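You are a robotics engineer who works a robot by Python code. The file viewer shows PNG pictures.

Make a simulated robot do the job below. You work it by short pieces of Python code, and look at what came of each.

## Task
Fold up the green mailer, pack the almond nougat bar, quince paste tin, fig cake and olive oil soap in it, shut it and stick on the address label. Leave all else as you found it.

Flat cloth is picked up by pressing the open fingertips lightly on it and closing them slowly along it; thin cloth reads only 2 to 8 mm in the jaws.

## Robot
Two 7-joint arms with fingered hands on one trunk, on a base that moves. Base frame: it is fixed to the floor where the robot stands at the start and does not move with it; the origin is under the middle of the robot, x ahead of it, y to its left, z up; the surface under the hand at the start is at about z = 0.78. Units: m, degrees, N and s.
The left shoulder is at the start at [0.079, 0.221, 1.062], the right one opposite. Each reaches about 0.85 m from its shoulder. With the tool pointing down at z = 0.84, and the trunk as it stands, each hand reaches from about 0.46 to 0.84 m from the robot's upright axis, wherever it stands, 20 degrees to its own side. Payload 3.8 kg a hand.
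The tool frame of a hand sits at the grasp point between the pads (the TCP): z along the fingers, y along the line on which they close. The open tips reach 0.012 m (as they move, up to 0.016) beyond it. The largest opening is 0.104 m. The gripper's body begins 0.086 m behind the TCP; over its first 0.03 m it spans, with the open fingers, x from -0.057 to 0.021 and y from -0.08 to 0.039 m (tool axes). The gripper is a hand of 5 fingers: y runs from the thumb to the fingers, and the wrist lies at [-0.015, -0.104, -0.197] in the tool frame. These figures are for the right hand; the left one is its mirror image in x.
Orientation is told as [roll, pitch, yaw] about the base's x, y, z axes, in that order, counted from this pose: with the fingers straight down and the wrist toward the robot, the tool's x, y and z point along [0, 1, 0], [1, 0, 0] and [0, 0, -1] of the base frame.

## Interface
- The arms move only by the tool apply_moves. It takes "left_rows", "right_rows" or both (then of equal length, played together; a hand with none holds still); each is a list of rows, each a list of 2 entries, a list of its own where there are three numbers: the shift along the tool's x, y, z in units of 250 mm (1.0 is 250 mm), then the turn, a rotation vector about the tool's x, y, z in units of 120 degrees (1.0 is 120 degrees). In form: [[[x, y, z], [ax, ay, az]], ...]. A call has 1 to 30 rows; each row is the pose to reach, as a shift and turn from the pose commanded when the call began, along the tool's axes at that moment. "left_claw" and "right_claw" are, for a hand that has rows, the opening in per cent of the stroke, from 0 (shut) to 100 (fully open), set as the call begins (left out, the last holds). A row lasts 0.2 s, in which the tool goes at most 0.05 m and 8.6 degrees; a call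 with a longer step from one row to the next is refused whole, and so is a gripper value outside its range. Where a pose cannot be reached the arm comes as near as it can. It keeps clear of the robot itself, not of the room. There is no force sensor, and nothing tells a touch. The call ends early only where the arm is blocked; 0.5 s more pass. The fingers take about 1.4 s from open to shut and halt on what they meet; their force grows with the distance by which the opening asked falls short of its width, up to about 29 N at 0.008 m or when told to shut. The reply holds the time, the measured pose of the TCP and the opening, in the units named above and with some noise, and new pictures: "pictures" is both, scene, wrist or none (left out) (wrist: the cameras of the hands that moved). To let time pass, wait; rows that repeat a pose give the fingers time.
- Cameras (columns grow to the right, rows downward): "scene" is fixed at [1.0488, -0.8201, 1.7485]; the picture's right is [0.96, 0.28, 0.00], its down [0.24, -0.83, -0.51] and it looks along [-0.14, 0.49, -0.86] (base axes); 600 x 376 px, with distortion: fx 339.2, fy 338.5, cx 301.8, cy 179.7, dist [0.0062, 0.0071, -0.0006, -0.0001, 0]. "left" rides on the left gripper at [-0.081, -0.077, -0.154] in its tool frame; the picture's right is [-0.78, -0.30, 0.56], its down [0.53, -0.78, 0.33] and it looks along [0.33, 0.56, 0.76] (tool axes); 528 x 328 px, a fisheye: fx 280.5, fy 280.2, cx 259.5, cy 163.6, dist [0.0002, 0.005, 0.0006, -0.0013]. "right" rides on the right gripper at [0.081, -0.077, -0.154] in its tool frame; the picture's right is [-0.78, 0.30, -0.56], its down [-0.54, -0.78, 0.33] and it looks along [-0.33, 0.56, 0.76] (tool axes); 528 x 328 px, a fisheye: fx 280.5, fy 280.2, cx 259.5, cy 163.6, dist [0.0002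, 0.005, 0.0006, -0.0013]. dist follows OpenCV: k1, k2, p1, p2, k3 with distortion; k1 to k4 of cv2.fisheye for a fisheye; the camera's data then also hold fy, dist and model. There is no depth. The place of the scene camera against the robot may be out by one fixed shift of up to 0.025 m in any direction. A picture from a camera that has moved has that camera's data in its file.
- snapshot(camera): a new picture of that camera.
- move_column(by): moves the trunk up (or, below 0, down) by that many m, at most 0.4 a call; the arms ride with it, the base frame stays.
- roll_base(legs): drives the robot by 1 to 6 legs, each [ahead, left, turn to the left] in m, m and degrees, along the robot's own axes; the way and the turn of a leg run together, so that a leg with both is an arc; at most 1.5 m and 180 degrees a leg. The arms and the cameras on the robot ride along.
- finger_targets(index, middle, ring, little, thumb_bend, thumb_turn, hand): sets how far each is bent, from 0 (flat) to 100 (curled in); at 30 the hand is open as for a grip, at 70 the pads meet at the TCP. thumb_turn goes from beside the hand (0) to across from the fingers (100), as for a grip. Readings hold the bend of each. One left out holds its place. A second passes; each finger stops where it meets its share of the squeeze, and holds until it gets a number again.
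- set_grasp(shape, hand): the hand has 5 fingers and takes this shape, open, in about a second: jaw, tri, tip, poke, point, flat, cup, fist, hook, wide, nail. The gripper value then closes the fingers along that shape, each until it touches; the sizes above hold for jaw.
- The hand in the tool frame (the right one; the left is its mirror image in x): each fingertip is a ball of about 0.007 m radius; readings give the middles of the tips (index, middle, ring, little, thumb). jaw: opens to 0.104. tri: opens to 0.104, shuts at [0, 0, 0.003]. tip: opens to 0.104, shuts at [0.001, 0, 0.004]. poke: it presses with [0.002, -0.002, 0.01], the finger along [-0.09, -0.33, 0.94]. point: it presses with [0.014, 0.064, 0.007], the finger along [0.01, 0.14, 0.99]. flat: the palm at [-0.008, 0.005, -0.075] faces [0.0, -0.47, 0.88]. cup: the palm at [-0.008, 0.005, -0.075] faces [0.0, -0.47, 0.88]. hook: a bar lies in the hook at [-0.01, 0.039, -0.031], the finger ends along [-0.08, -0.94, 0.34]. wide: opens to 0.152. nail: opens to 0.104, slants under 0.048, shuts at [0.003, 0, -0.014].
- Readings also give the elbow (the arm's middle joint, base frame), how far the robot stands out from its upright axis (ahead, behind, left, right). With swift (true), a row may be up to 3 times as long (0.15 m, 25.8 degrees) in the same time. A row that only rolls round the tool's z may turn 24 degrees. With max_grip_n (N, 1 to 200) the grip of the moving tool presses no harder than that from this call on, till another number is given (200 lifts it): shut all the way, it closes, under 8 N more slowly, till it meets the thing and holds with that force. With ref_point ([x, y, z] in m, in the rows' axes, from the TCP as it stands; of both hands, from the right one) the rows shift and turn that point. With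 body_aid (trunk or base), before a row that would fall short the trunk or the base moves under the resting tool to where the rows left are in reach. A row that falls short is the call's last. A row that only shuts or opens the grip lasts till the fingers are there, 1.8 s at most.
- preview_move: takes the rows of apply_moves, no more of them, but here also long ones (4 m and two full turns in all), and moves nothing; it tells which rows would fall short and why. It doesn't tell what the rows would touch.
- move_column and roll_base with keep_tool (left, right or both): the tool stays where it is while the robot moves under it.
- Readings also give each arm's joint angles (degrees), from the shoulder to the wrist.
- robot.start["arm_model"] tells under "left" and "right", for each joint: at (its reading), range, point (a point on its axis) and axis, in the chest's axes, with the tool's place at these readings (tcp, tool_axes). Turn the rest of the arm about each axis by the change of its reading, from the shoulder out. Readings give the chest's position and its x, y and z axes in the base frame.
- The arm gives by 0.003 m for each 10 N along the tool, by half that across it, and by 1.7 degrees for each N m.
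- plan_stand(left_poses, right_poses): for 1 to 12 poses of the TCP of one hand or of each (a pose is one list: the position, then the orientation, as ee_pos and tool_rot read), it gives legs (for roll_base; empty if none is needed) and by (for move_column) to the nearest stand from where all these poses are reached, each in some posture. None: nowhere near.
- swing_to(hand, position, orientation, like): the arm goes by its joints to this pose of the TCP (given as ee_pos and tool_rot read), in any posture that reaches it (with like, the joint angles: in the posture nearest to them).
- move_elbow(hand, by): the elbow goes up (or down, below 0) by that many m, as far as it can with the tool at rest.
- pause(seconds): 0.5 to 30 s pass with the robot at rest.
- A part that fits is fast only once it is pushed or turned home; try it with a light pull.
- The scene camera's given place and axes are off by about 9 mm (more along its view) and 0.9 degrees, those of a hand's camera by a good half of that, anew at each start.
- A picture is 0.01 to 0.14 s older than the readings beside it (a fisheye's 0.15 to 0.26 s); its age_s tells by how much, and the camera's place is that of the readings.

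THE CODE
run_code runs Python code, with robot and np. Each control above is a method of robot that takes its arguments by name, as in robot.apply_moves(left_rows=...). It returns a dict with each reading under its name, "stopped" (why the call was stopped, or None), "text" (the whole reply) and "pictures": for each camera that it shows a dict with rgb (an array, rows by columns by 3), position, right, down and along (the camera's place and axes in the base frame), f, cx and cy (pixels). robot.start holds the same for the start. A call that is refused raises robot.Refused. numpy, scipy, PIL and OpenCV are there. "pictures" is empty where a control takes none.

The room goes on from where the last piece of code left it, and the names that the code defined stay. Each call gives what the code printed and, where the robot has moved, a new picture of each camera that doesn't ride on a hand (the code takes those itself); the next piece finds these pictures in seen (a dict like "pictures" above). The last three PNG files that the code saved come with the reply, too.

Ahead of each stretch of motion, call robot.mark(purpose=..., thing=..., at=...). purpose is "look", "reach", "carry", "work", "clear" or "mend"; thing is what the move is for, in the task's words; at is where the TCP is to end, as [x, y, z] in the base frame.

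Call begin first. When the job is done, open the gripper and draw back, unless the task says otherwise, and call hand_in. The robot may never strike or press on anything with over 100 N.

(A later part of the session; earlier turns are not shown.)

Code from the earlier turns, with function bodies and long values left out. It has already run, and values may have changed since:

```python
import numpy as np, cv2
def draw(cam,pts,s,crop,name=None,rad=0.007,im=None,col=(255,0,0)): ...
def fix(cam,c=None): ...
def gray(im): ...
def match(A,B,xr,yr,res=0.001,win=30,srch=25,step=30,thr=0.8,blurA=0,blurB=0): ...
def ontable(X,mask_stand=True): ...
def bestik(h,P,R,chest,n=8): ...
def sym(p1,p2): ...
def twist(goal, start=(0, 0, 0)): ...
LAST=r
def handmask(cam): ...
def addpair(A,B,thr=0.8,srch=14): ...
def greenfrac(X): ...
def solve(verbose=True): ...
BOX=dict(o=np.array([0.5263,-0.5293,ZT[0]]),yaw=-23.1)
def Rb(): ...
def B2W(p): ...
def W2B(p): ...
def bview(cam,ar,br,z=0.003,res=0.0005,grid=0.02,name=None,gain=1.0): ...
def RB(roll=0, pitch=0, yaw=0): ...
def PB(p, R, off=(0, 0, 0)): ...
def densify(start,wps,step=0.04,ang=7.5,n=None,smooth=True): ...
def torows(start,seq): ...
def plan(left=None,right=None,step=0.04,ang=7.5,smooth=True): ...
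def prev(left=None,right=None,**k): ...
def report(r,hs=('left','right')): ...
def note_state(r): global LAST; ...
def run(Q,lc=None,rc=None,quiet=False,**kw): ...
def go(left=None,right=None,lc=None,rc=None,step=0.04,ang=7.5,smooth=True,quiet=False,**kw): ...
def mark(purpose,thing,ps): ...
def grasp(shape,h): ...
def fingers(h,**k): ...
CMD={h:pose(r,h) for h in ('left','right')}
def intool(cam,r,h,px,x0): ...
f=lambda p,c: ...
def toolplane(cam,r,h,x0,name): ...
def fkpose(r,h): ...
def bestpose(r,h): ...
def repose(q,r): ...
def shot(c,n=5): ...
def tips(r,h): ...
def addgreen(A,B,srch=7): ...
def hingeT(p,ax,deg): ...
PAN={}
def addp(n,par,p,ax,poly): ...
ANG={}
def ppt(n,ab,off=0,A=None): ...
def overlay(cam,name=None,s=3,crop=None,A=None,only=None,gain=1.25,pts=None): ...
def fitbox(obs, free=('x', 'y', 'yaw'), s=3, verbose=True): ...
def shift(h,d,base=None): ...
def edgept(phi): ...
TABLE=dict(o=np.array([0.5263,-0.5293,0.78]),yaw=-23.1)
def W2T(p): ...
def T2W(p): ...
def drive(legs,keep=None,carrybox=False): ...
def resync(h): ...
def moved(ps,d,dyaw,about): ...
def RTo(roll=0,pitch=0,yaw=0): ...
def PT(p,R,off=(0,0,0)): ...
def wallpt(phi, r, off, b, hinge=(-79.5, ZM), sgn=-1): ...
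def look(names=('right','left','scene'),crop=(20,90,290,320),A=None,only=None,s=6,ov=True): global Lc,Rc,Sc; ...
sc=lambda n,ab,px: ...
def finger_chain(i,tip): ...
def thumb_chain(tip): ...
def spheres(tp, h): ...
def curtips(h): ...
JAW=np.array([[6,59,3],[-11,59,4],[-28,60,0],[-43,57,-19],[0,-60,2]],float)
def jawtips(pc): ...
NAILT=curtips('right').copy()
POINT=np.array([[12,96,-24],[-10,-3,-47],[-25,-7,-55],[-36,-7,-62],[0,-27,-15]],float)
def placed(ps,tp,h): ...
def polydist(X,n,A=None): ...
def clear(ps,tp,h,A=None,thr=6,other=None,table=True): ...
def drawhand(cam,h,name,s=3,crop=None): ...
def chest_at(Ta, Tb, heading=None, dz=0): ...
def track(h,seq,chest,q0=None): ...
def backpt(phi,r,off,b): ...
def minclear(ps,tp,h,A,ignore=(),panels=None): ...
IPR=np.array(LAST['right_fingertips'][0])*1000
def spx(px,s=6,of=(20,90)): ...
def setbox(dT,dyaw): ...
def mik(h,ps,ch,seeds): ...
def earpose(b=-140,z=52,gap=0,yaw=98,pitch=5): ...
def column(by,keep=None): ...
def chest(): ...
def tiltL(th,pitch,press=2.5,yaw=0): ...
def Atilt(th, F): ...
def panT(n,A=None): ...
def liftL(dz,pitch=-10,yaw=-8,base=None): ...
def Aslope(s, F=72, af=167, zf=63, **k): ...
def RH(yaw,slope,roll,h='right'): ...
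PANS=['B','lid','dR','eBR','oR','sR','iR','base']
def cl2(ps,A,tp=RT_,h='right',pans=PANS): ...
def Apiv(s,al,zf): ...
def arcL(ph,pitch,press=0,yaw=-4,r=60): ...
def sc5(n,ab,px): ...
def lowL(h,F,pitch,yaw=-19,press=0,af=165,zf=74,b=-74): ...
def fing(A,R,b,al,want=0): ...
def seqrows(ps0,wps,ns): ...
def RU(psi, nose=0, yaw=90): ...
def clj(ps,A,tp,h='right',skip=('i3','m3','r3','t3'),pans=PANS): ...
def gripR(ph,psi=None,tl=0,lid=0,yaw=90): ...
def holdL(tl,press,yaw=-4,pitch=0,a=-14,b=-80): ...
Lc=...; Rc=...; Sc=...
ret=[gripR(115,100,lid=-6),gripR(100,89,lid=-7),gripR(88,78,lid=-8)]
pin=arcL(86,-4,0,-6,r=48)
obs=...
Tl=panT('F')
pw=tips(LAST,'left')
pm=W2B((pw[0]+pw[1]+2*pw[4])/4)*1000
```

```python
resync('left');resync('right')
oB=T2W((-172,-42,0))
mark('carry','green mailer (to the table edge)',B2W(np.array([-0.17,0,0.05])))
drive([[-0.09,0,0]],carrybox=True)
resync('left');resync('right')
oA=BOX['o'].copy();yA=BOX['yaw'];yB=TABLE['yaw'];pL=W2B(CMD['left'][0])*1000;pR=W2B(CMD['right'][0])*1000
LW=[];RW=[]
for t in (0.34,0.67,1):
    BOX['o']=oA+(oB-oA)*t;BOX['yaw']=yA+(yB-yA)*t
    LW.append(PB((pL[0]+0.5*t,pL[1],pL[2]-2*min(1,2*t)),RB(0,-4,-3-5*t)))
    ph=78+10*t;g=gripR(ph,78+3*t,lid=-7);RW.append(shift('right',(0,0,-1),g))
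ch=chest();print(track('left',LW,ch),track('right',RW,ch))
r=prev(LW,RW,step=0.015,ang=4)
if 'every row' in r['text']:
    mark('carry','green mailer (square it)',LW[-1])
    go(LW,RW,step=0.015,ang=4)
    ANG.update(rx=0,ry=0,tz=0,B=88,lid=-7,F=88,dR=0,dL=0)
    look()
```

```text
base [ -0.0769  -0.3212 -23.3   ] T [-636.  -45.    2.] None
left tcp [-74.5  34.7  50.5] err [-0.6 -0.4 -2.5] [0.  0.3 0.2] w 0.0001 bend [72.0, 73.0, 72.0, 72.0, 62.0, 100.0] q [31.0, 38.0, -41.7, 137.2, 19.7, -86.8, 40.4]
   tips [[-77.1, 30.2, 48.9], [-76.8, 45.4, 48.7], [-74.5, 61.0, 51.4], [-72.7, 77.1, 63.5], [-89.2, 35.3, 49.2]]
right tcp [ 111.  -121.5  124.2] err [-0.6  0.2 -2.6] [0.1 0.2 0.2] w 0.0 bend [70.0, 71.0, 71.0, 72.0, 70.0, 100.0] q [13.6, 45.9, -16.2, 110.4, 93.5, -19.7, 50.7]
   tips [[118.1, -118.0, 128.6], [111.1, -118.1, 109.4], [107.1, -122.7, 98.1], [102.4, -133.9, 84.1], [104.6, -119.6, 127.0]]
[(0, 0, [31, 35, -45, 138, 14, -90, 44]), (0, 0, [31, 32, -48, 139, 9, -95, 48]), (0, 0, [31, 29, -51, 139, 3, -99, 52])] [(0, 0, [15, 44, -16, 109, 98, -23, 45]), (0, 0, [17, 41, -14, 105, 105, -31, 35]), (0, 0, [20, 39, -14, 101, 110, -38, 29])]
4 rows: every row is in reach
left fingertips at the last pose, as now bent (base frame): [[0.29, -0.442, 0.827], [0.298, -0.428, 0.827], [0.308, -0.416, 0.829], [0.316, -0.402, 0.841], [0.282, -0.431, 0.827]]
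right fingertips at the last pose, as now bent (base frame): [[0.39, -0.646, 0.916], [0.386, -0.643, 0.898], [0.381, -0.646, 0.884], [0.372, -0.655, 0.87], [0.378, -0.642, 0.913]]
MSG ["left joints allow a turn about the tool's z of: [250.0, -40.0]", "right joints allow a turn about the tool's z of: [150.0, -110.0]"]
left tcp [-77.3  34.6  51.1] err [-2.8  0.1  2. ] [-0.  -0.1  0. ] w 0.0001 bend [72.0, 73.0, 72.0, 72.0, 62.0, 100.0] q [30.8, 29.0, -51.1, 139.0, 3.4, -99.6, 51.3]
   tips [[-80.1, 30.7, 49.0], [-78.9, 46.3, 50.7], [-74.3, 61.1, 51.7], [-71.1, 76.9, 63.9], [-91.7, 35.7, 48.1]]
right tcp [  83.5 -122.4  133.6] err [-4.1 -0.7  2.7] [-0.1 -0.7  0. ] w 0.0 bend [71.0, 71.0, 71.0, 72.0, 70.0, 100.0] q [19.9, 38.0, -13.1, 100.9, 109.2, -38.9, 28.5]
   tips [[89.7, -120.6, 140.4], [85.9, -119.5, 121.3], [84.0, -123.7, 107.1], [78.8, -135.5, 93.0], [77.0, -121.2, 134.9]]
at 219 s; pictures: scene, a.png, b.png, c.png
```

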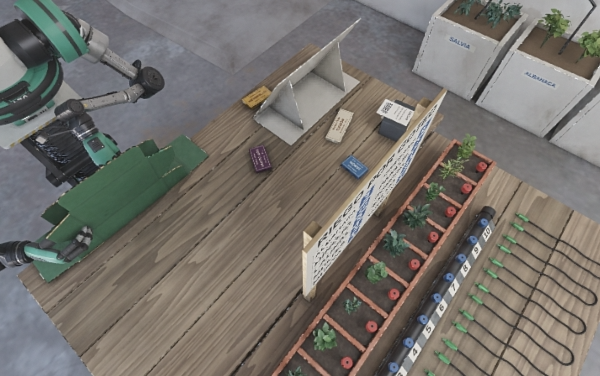

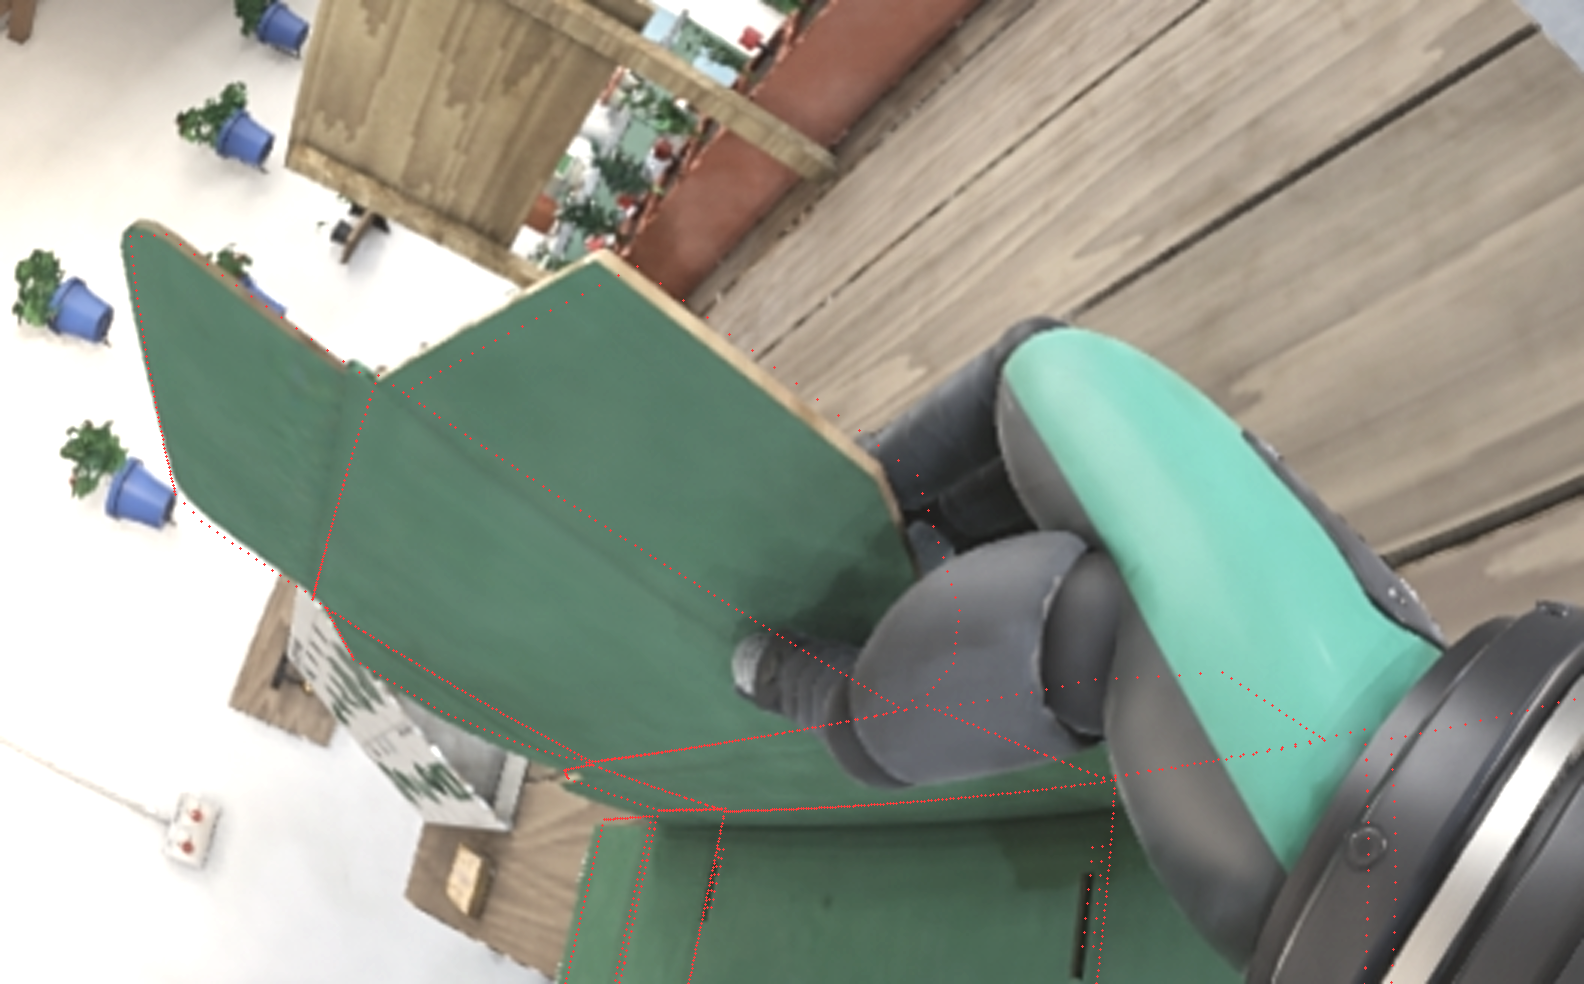

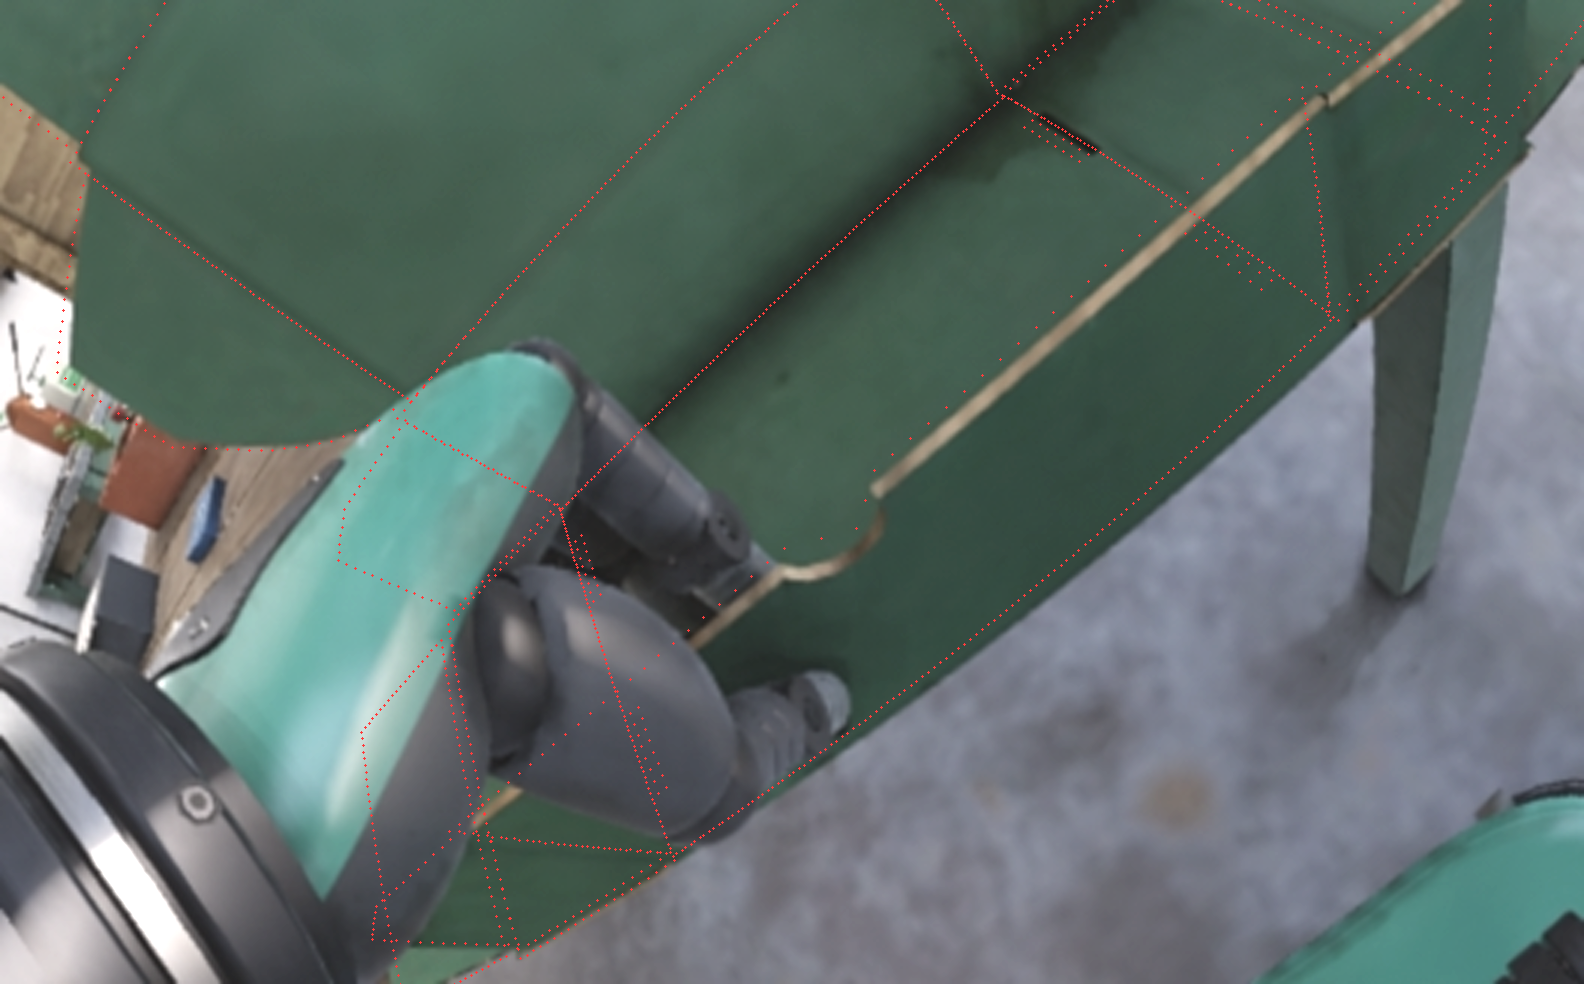

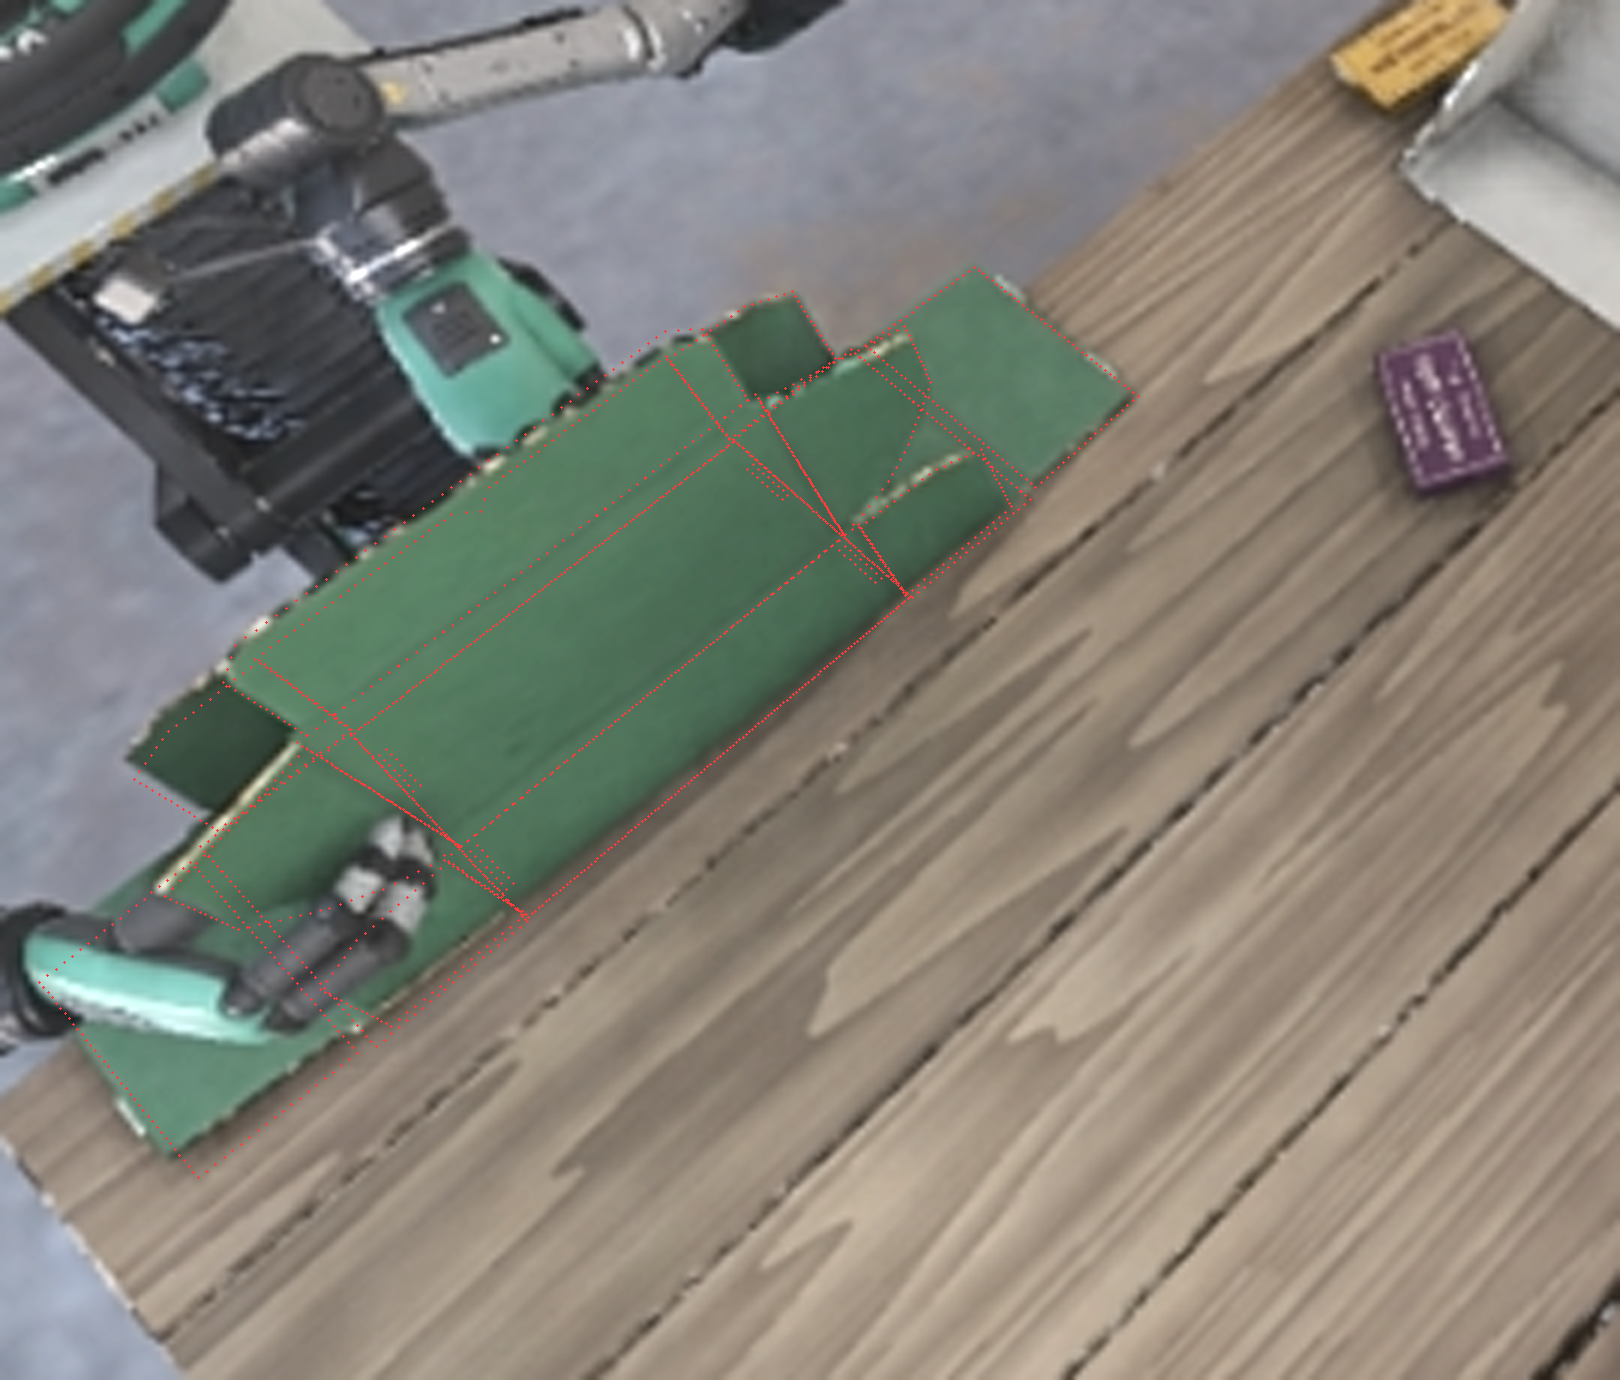

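```python
import inspect
print(BOX, ANG)
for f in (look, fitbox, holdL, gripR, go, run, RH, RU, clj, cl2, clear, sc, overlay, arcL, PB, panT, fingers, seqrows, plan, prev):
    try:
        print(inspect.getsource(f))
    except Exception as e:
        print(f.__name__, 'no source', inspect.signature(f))
look()
```

```text
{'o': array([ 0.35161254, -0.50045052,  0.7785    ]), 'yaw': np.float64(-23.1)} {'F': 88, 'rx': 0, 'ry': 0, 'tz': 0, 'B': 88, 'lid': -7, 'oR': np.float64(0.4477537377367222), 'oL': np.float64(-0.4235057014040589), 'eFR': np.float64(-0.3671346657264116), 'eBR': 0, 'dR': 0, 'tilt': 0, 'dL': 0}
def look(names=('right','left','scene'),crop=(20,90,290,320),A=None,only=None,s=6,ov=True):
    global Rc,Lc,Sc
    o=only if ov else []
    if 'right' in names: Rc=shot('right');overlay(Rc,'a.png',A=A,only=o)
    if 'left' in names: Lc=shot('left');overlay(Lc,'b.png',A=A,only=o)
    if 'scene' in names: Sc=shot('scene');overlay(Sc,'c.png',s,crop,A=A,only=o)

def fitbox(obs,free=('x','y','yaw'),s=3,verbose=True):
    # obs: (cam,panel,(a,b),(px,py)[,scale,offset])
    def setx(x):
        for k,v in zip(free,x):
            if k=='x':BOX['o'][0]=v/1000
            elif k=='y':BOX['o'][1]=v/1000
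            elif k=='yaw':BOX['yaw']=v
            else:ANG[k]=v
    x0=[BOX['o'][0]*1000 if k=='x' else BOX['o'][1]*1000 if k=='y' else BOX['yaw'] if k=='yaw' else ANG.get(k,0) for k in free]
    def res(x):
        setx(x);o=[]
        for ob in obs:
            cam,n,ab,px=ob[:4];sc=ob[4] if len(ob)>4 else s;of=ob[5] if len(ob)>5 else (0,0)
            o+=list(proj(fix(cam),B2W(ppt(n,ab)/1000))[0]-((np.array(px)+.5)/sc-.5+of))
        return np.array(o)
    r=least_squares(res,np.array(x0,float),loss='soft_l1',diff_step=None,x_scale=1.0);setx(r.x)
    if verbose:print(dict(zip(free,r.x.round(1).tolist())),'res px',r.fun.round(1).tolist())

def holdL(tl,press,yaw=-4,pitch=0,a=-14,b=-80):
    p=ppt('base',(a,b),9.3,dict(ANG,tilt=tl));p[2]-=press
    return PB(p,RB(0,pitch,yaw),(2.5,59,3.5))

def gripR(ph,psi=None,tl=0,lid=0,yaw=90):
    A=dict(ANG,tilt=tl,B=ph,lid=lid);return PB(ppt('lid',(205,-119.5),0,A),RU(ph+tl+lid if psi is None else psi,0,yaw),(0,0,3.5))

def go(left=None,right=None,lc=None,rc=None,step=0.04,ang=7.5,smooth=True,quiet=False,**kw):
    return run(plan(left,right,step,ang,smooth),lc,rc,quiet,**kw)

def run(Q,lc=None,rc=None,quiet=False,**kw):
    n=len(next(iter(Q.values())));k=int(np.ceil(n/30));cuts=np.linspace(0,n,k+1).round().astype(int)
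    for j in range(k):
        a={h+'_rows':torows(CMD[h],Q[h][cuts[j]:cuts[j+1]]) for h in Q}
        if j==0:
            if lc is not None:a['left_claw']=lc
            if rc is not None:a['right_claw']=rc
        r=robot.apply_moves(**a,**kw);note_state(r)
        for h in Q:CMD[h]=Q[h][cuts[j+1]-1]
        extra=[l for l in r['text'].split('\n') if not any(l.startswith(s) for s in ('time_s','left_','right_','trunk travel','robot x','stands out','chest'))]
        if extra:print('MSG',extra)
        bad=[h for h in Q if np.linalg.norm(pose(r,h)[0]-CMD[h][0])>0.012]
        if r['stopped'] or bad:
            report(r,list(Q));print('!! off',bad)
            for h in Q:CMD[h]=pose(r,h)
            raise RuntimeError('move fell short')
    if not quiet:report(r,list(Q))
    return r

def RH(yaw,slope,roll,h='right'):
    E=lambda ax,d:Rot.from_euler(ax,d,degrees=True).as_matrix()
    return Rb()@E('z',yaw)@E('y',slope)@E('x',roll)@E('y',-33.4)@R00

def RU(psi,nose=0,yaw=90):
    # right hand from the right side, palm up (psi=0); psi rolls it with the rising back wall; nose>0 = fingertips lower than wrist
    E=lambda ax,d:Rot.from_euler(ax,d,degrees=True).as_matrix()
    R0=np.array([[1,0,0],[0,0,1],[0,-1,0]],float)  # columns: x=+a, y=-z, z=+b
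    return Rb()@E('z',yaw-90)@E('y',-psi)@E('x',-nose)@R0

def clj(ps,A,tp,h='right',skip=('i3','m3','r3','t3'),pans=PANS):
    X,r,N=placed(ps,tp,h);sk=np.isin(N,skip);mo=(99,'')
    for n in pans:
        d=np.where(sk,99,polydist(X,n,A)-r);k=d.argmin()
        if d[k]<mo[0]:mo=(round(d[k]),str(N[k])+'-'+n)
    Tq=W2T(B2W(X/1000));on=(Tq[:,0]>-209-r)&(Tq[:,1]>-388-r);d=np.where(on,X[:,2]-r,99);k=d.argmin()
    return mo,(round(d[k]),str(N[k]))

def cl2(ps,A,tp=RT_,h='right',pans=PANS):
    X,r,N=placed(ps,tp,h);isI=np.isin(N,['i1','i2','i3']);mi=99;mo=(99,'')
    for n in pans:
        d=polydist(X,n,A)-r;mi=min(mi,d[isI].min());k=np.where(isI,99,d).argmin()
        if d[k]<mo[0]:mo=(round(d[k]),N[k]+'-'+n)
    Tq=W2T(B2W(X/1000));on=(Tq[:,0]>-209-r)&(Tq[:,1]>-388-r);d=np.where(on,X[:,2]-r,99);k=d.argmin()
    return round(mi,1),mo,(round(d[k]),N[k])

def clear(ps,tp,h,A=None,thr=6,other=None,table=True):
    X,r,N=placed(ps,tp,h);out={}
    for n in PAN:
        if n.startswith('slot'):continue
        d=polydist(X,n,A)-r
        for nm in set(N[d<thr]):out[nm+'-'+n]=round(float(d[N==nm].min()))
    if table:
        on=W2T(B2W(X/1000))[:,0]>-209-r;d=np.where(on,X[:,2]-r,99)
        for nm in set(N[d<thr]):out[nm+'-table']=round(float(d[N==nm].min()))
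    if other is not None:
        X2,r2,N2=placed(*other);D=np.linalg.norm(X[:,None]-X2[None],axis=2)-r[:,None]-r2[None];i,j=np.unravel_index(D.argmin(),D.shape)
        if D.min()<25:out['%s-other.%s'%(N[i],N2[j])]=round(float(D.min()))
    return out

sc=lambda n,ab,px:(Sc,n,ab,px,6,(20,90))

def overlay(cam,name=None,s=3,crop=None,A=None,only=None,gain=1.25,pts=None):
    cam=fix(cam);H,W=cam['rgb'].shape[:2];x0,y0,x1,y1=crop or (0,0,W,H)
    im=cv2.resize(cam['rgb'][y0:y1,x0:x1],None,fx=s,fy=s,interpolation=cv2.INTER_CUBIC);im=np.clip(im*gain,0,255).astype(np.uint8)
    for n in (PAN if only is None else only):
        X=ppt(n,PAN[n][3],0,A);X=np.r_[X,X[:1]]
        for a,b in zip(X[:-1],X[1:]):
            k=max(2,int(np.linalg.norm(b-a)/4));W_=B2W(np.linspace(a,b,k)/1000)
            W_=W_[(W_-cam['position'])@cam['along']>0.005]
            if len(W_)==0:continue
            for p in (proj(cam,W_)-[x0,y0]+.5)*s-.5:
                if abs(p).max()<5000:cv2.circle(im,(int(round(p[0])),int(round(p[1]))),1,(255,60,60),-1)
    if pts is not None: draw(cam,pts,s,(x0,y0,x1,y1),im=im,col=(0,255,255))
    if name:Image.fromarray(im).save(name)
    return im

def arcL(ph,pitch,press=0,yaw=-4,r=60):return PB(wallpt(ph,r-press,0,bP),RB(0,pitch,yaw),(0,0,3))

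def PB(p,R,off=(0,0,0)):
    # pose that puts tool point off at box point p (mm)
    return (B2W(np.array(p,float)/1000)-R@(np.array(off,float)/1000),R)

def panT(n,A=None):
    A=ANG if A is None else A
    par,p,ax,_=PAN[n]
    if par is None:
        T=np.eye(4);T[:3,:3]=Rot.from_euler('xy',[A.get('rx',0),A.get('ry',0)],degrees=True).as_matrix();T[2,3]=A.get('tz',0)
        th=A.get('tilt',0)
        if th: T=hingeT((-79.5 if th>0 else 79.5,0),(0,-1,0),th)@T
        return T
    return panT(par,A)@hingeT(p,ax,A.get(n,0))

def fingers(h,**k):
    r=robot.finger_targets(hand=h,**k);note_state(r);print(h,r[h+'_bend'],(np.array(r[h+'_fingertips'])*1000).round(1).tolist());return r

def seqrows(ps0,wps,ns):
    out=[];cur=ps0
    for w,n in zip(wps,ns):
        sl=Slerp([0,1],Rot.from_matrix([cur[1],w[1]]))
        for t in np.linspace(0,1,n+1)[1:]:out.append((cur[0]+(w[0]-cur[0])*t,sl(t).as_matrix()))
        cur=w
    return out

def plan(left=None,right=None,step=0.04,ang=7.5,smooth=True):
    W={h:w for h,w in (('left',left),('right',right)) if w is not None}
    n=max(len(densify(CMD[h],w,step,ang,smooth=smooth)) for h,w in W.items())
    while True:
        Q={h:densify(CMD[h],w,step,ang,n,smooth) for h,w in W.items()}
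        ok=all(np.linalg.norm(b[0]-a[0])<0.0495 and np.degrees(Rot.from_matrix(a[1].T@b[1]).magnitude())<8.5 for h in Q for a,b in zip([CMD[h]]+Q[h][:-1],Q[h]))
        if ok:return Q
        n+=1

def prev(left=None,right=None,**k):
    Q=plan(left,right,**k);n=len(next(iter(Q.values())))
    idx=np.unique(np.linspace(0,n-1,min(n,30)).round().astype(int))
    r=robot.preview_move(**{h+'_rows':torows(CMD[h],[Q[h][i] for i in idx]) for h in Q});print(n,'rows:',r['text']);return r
at 219 s; pictures: a.png, b.png, c.png
```

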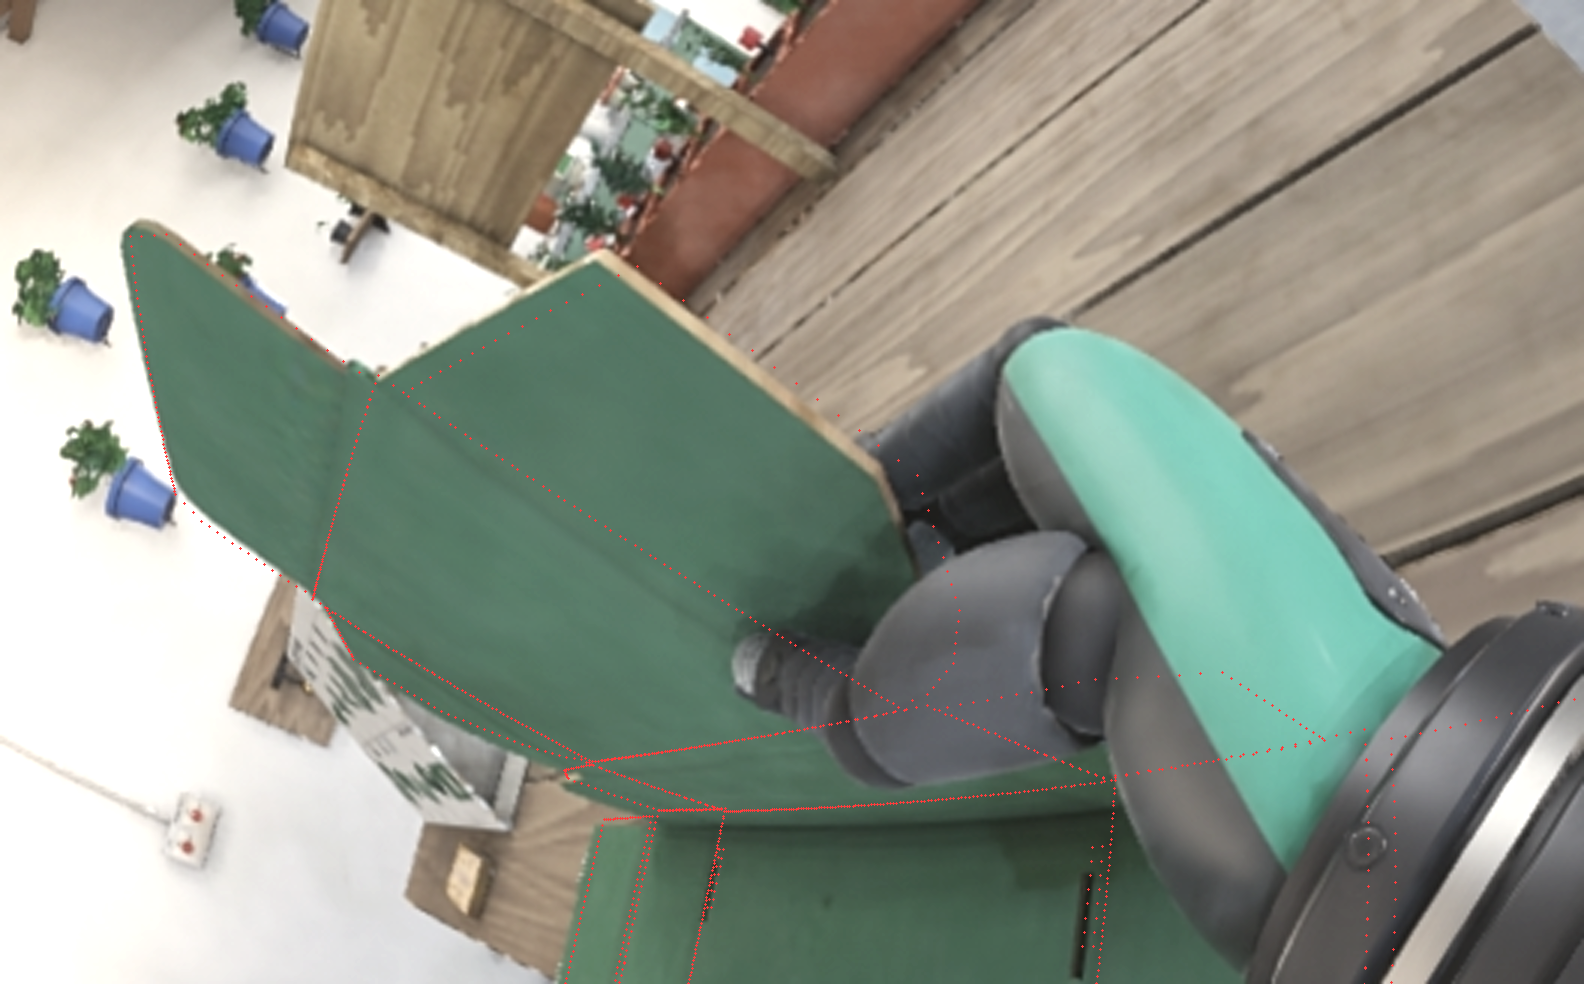

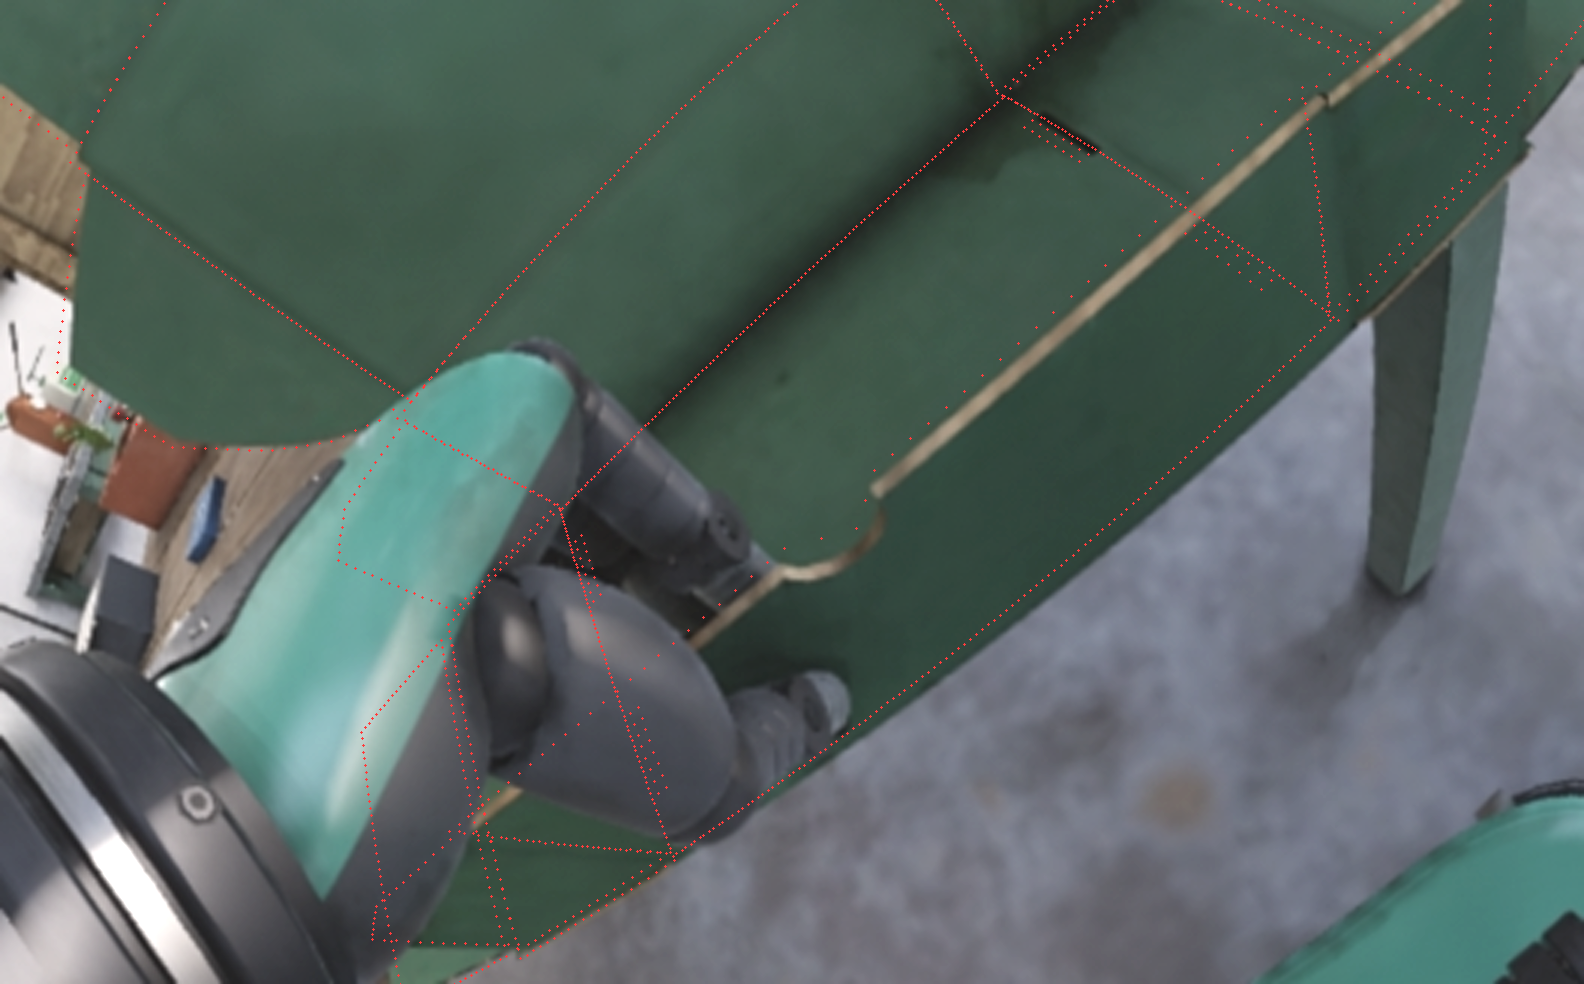

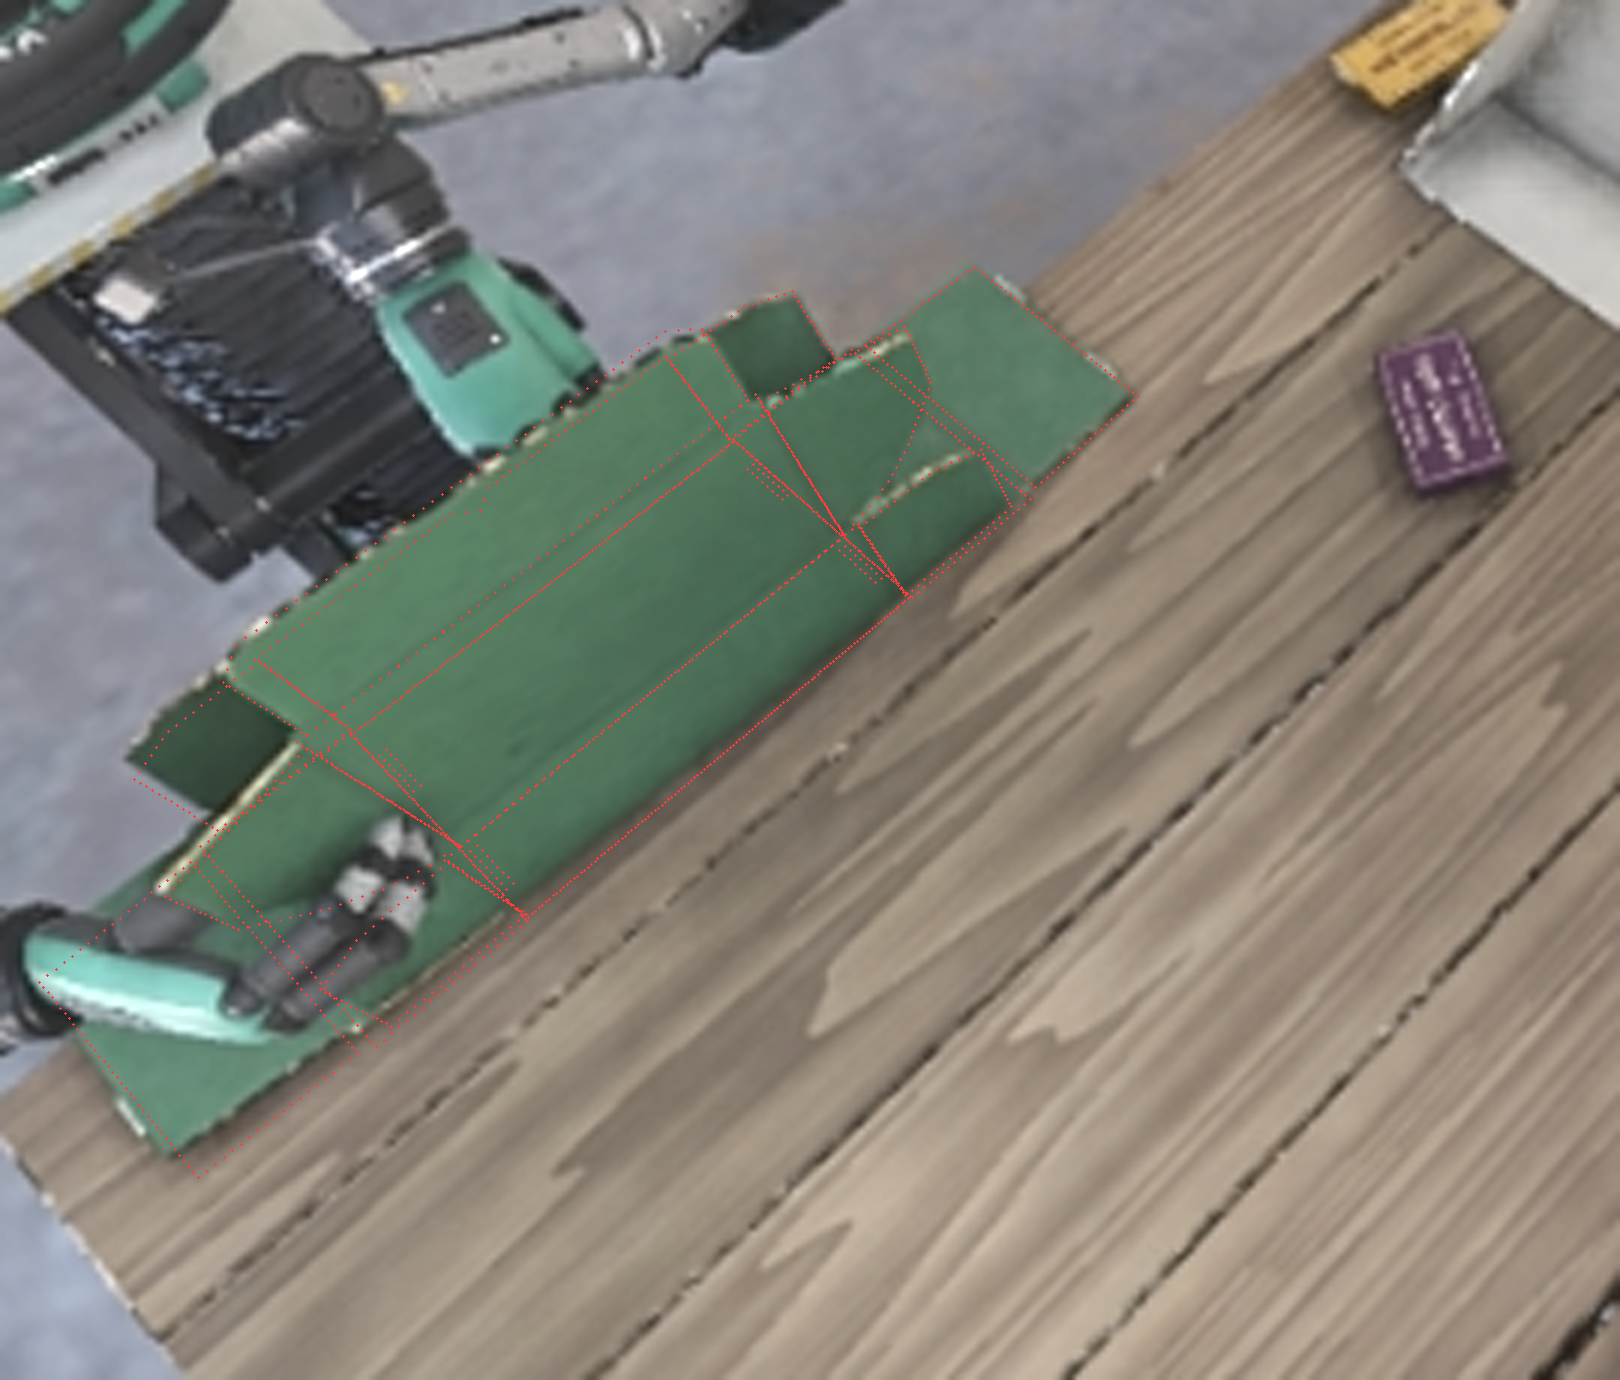

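```python
for k,v in PAN.items(): print(k,v[0],v[1],v[2],np.array(v[3]).round(1).tolist())
print(JAW, NAILT, POINT, IPR, PANS)
obs=[sc('iR',(74,-295),(170,1158)),sc('iL',(74,295),(1135,397)),sc('iL',(-74,295),(975,266)),
     (Lc,'base',(-79.5,-122.5),(1358,322)),(Lc,'F',(-163,-120.5),(1325,100)),(Rc,'base',(58,-117.5),(1089,874)),(Rc,'base',(26,-117.5),(1078,977))]
fitbox(obs,free=('x','y','yaw','F'))
print(W2T(BOX['o']))
```

```text
base None (0, 0) (1, 0, 0) [[-79.5, -122.5, 1.8], [-79.5, 122.5, 1.8], [79.5, 122.5, 1.8], [79.5, -122.5, 1.8]]
F base (-79.5, 0) (0, 1, 0) [[-79.5, -121.0, 1.8], [-163.0, -121.0, 1.8], [-163.0, -11.0, 1.8], [-153.0, 0.0, 1.8], [-163.0, 11.0, 1.8], [-163.0, 121.0, 1.8], [-79.5, 121.0, 1.8]]
B base (79.5, 0) (0, -1, 0) [[79.5, -121.0, 1.8], [163.0, -121.0, 1.8], [163.0, 121.0, 1.8], [79.5, 121.0, 1.8]]
lid B (163, 0) (0, -1, 0) [[163.0, -112.0, 1.8], [317.0, -112.0, 1.8], [317.0, 112.0, 1.8], [163.0, 112.0, 1.8]]
tuck lid (317, 0) (0, -1, 0) [[317.0, -108.0, 1.8], [380.0, -108.0, 1.8], [394.0, -95.0, 1.8], [394.0, 95.0, 1.8], [380.0, 108.0, 1.8], [317.0, 108.0, 1.8]]
eFL F (0, 120.5) (1, 0, 0) [[-83.0, 120.5, 1.8], [-83.0, 196.0, 1.8], [-146.0, 196.0, 1.8], [-158.0, 170.0, 1.8], [-160.5, 120.5, 1.8]]
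eBL B (0, 120.5) (1, 0, 0) [[83.0, 120.5, 1.8], [83.0, 196.0, 1.8], [145.0, 196.0, 1.8], [157.0, 170.0, 1.8], [160.0, 120.5, 1.8]]
dL lid (0, 112) (1, 0, 0) [[165.0, 112.0, 1.8], [168.0, 126.0, 1.8], [178.0, 145.0, 1.8], [195.0, 163.0, 1.8], [230.0, 187.0, 1.8], [286.0, 187.0, 1.8], [310.0, 112.0, 1.8]]
oL base (0, 122.5) (1, 0, 0) [[-81.0, 122.5, 1.8], [-81.0, 207.0, 1.8], [81.0, 207.0, 1.8], [81.0, 122.5, 1.8]]
sL oL (0, 207) (1, 0, 0) [[-77.0, 207.0, 1.8], [-77.0, 214.5, 1.8], [77.0, 214.5, 1.8], [77.0, 207.0, 1.8]]
iL sL (0, 214.5) (1, 0, 0) [[-77.0, 214.5, 1.8], [-74.0, 295.0, 1.8], [74.0, 295.0, 1.8], [77.0, 214.5, 1.8]]
slot0L base (0, 0) (1, 0, 0) [[26.0, 115.5, 1.8], [58.0, 115.5, 1.8], [58.0, 119.5, 1.8], [26.0, 119.5, 1.8]]
slot1L base (0, 0) (1, 0, 0) [[-58.0, 115.5, 1.8], [-26.0, 115.5, 1.8], [-26.0, 119.5, 1.8], [-58.0, 119.5, 1.8]]
eFR F (0, -120.5) (-1, 0, 0) [[-83.0, -120.5, 1.8], [-83.0, -196.0, 1.8], [-146.0, -196.0, 1.8], [-158.0, -170.0, 1.8], [-160.5, -120.5, 1.8]]
eBR B (0, -120.5) (-1, 0, 0) [[83.0, -120.5, 1.8], [83.0, -196.0, 1.8], [145.0, -196.0, 1.8], [157.0, -170.0, 1.8], [160.0, -120.5, 1.8]]
dR lid (0, -112) (-1, 0, 0) [[165.0, -112.0, 1.8], [168.0, -126.0, 1.8], [178.0, -145.0, 1.8], [195.0, -163.0, 1.8], [230.0, -187.0, 1.8], [286.0, -187.0, 1.8], [310.0, -112.0, 1.8]]
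oR base (0, -122.5) (-1, 0, 0) [[-81.0, -122.5, 1.8], [-81.0, -207.0, 1.8], [81.0, -207.0, 1.8], [81.0, -122.5, 1.8]]
sR oR (0, -207) (-1, 0, 0) [[-77.0, -207.0, 1.8], [-77.0, -214.5, 1.8], [77.0, -214.5, 1.8], [77.0, -207.0, 1.8]]
iR sR (0, -214.5) (-1, 0, 0) [[-77.0, -214.5, 1.8], [-74.0, -295.0, 1.8], [74.0, -295.0, 1.8], [77.0, -214.5, 1.8]]
slot0R base (0, 0) (1, 0, 0) [[26.0, -115.5, 1.8], [58.0, -115.5, 1.8], [58.0, -119.5, 1.8], [26.0, -119.5, 1.8]]
slot1R base (0, 0) (1, 0, 0) [[-58.0, -115.5, 1.8], [-26.0, -115.5, 1.8], [-26.0, -119.5, 1.8], [-58.0, -119.5, 1.8]]
[[  6.  59.   3.]
 [-11.  59.   4.]
 [-28.  60.   0.]
 [-43.  57. -19.]
 [  0. -60.   2.]] [[  0.9  26.9 -13.6]
 [ -9.   -4.1 -47.1]
 [-25.2  -8.5 -55.6]
 [-35.8  -8.2 -61.2]
 [  1.5 -28.1 -15.3]] [[ 12.  96. -24.]
 [-10.  -3. -47.]
 [-25.  -7. -55.]
 [-36.  -7. -62.]
 [  0. -27. -15.]] [ 11.6  96.2 -23.8] ['B', 'lid', 'dR', 'eBR', 'oR', 'sR', 'iR', 'base']
{'x': 344.4, 'y': -498.2, 'yaw': -23.9, 'F': 90.1} res px [1.9, 1.1, -0.6, -0.4, -0.7, -0.4, -0.1, 5.2, -0.3, 0.5, 3.3, 0.2, 3.0, -0.7]
[-179.54778373  -42.80442047    0.        ]
at 219 s; pictures: none, as the robot has not moved
```

```python
ANG.update(F=89,oR=0,oL=0,eFR=0)
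report(LAST)
HL=holdL(0,8.5,b=42,a=-13)
print(clear(holdL(0,0,b=42,a=-13),JAW,'left'))
print(W2B(HL[0])*1000)
prev(left=[HL])
```

```text
left tcp [-70.2  34.5  51.1] err [-2.8  0.1  2. ] [-0.  -0.1  0. ] w 0.0001 bend [72.0, 73.0, 72.0, 72.0, 62.0, 100.0] q [30.8, 29.0, -51.1, 139.0, 3.4, -99.6, 51.3]
   tips [[-72.9, 30.5, 49.0], [-72.0, 46.1, 50.7], [-67.6, 61.0, 51.7], [-64.5, 76.8, 63.9], [-84.7, 35.4, 48.1]]
right tcp [  92.7 -120.4  133.6] err [-4.1 -0.7  2.7] [-0.1 -0.7  0. ] w 0.0 bend [71.0, 71.0, 71.0, 72.0, 70.0, 100.0] q [19.9, 38.0, -13.1, 100.9, 109.2, -38.9, 28.5]
   tips [[98.8, -118.5, 140.4], [95.0, -117.4, 121.3], [93.2, -121.6, 107.1], [88.1, -133.5, 93.0], [86.2, -119.3, 134.9]]
{'i3-base': 1, 'm3-base': 0, 'r3-base': 4, 'palm-F': 3, 'i3-table': 4, 'm3-table': 3}
[-72.03067015  43.62172183   6.1       ]
2 rows: every row is in reach
left fingertips at the last pose, as now bent (base frame): [[0.29, -0.432, 0.784], [0.296, -0.417, 0.785], [0.306, -0.405, 0.786], [0.315, -0.391, 0.798], [0.281, -0.423, 0.784]]
at 219 s; pictures: scene
```

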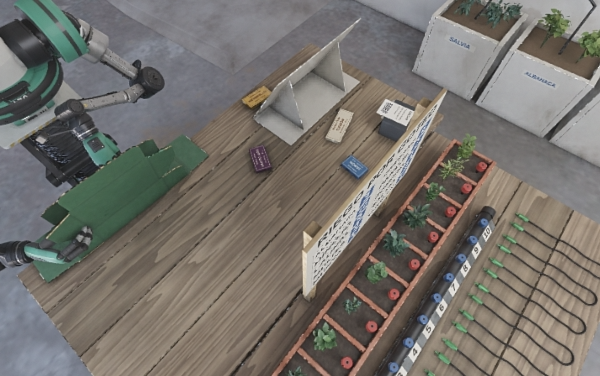

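```python
mark('work','green mailer: hold its floor down',HL)
P1=holdL(0,-7,b=42,a=-13)
P0=shift('left',(0,1,-4))
run({'left':seqrows(CMD['left'],[P0,P1],[3,4])},lc=100)
resync('left')
run({'left':seqrows(CMD['left'],[HL],[2])})
look(('left','right'))
```

```text
MSG ["left joints allow a turn about the tool's z of: [250.0, -20.0]"]
left tcp [-73.8  42.4  23. ] err [-1.8 -1.2  1.4] [-0.2 -0.6 -0.1] w 0.0981 bend [32.0, 30.0, 30.0, 32.0, 34.0, 97.0] q [28.1, 29.5, -50.6, 136.5, 3.3, -98.7, 53.4]
   tips [[-19.2, 33.1, 20.5], [-15.1, 49.3, 19.9], [-13.9, 65.3, 22.8], [-15.8, 81.2, 41.7], [-133.9, 46.5, 21.7]]
MSG ["left joints allow a turn about the tool's z of: [250.0, -50.0]"]
left tcp [-72.5  43.5  13.2] err [-0.4 -0.1  7.1] [ 0.1 -2.1  0.3] w 0.0944 bend [31.0, 31.0, 30.0, 31.0, 35.0, 97.0] q [26.7, 30.4, -51.8, 135.8, 0.4, -96.1, 54.4]
   tips [[-17.5, 33.1, 13.1], [-14.3, 50.3, 14.5], [-13.0, 66.5, 15.8], [-15.2, 82.8, 34.0], [-132.3, 46.9, 10.8]]
at 223 s; pictures: scene, a.png, b.png
```

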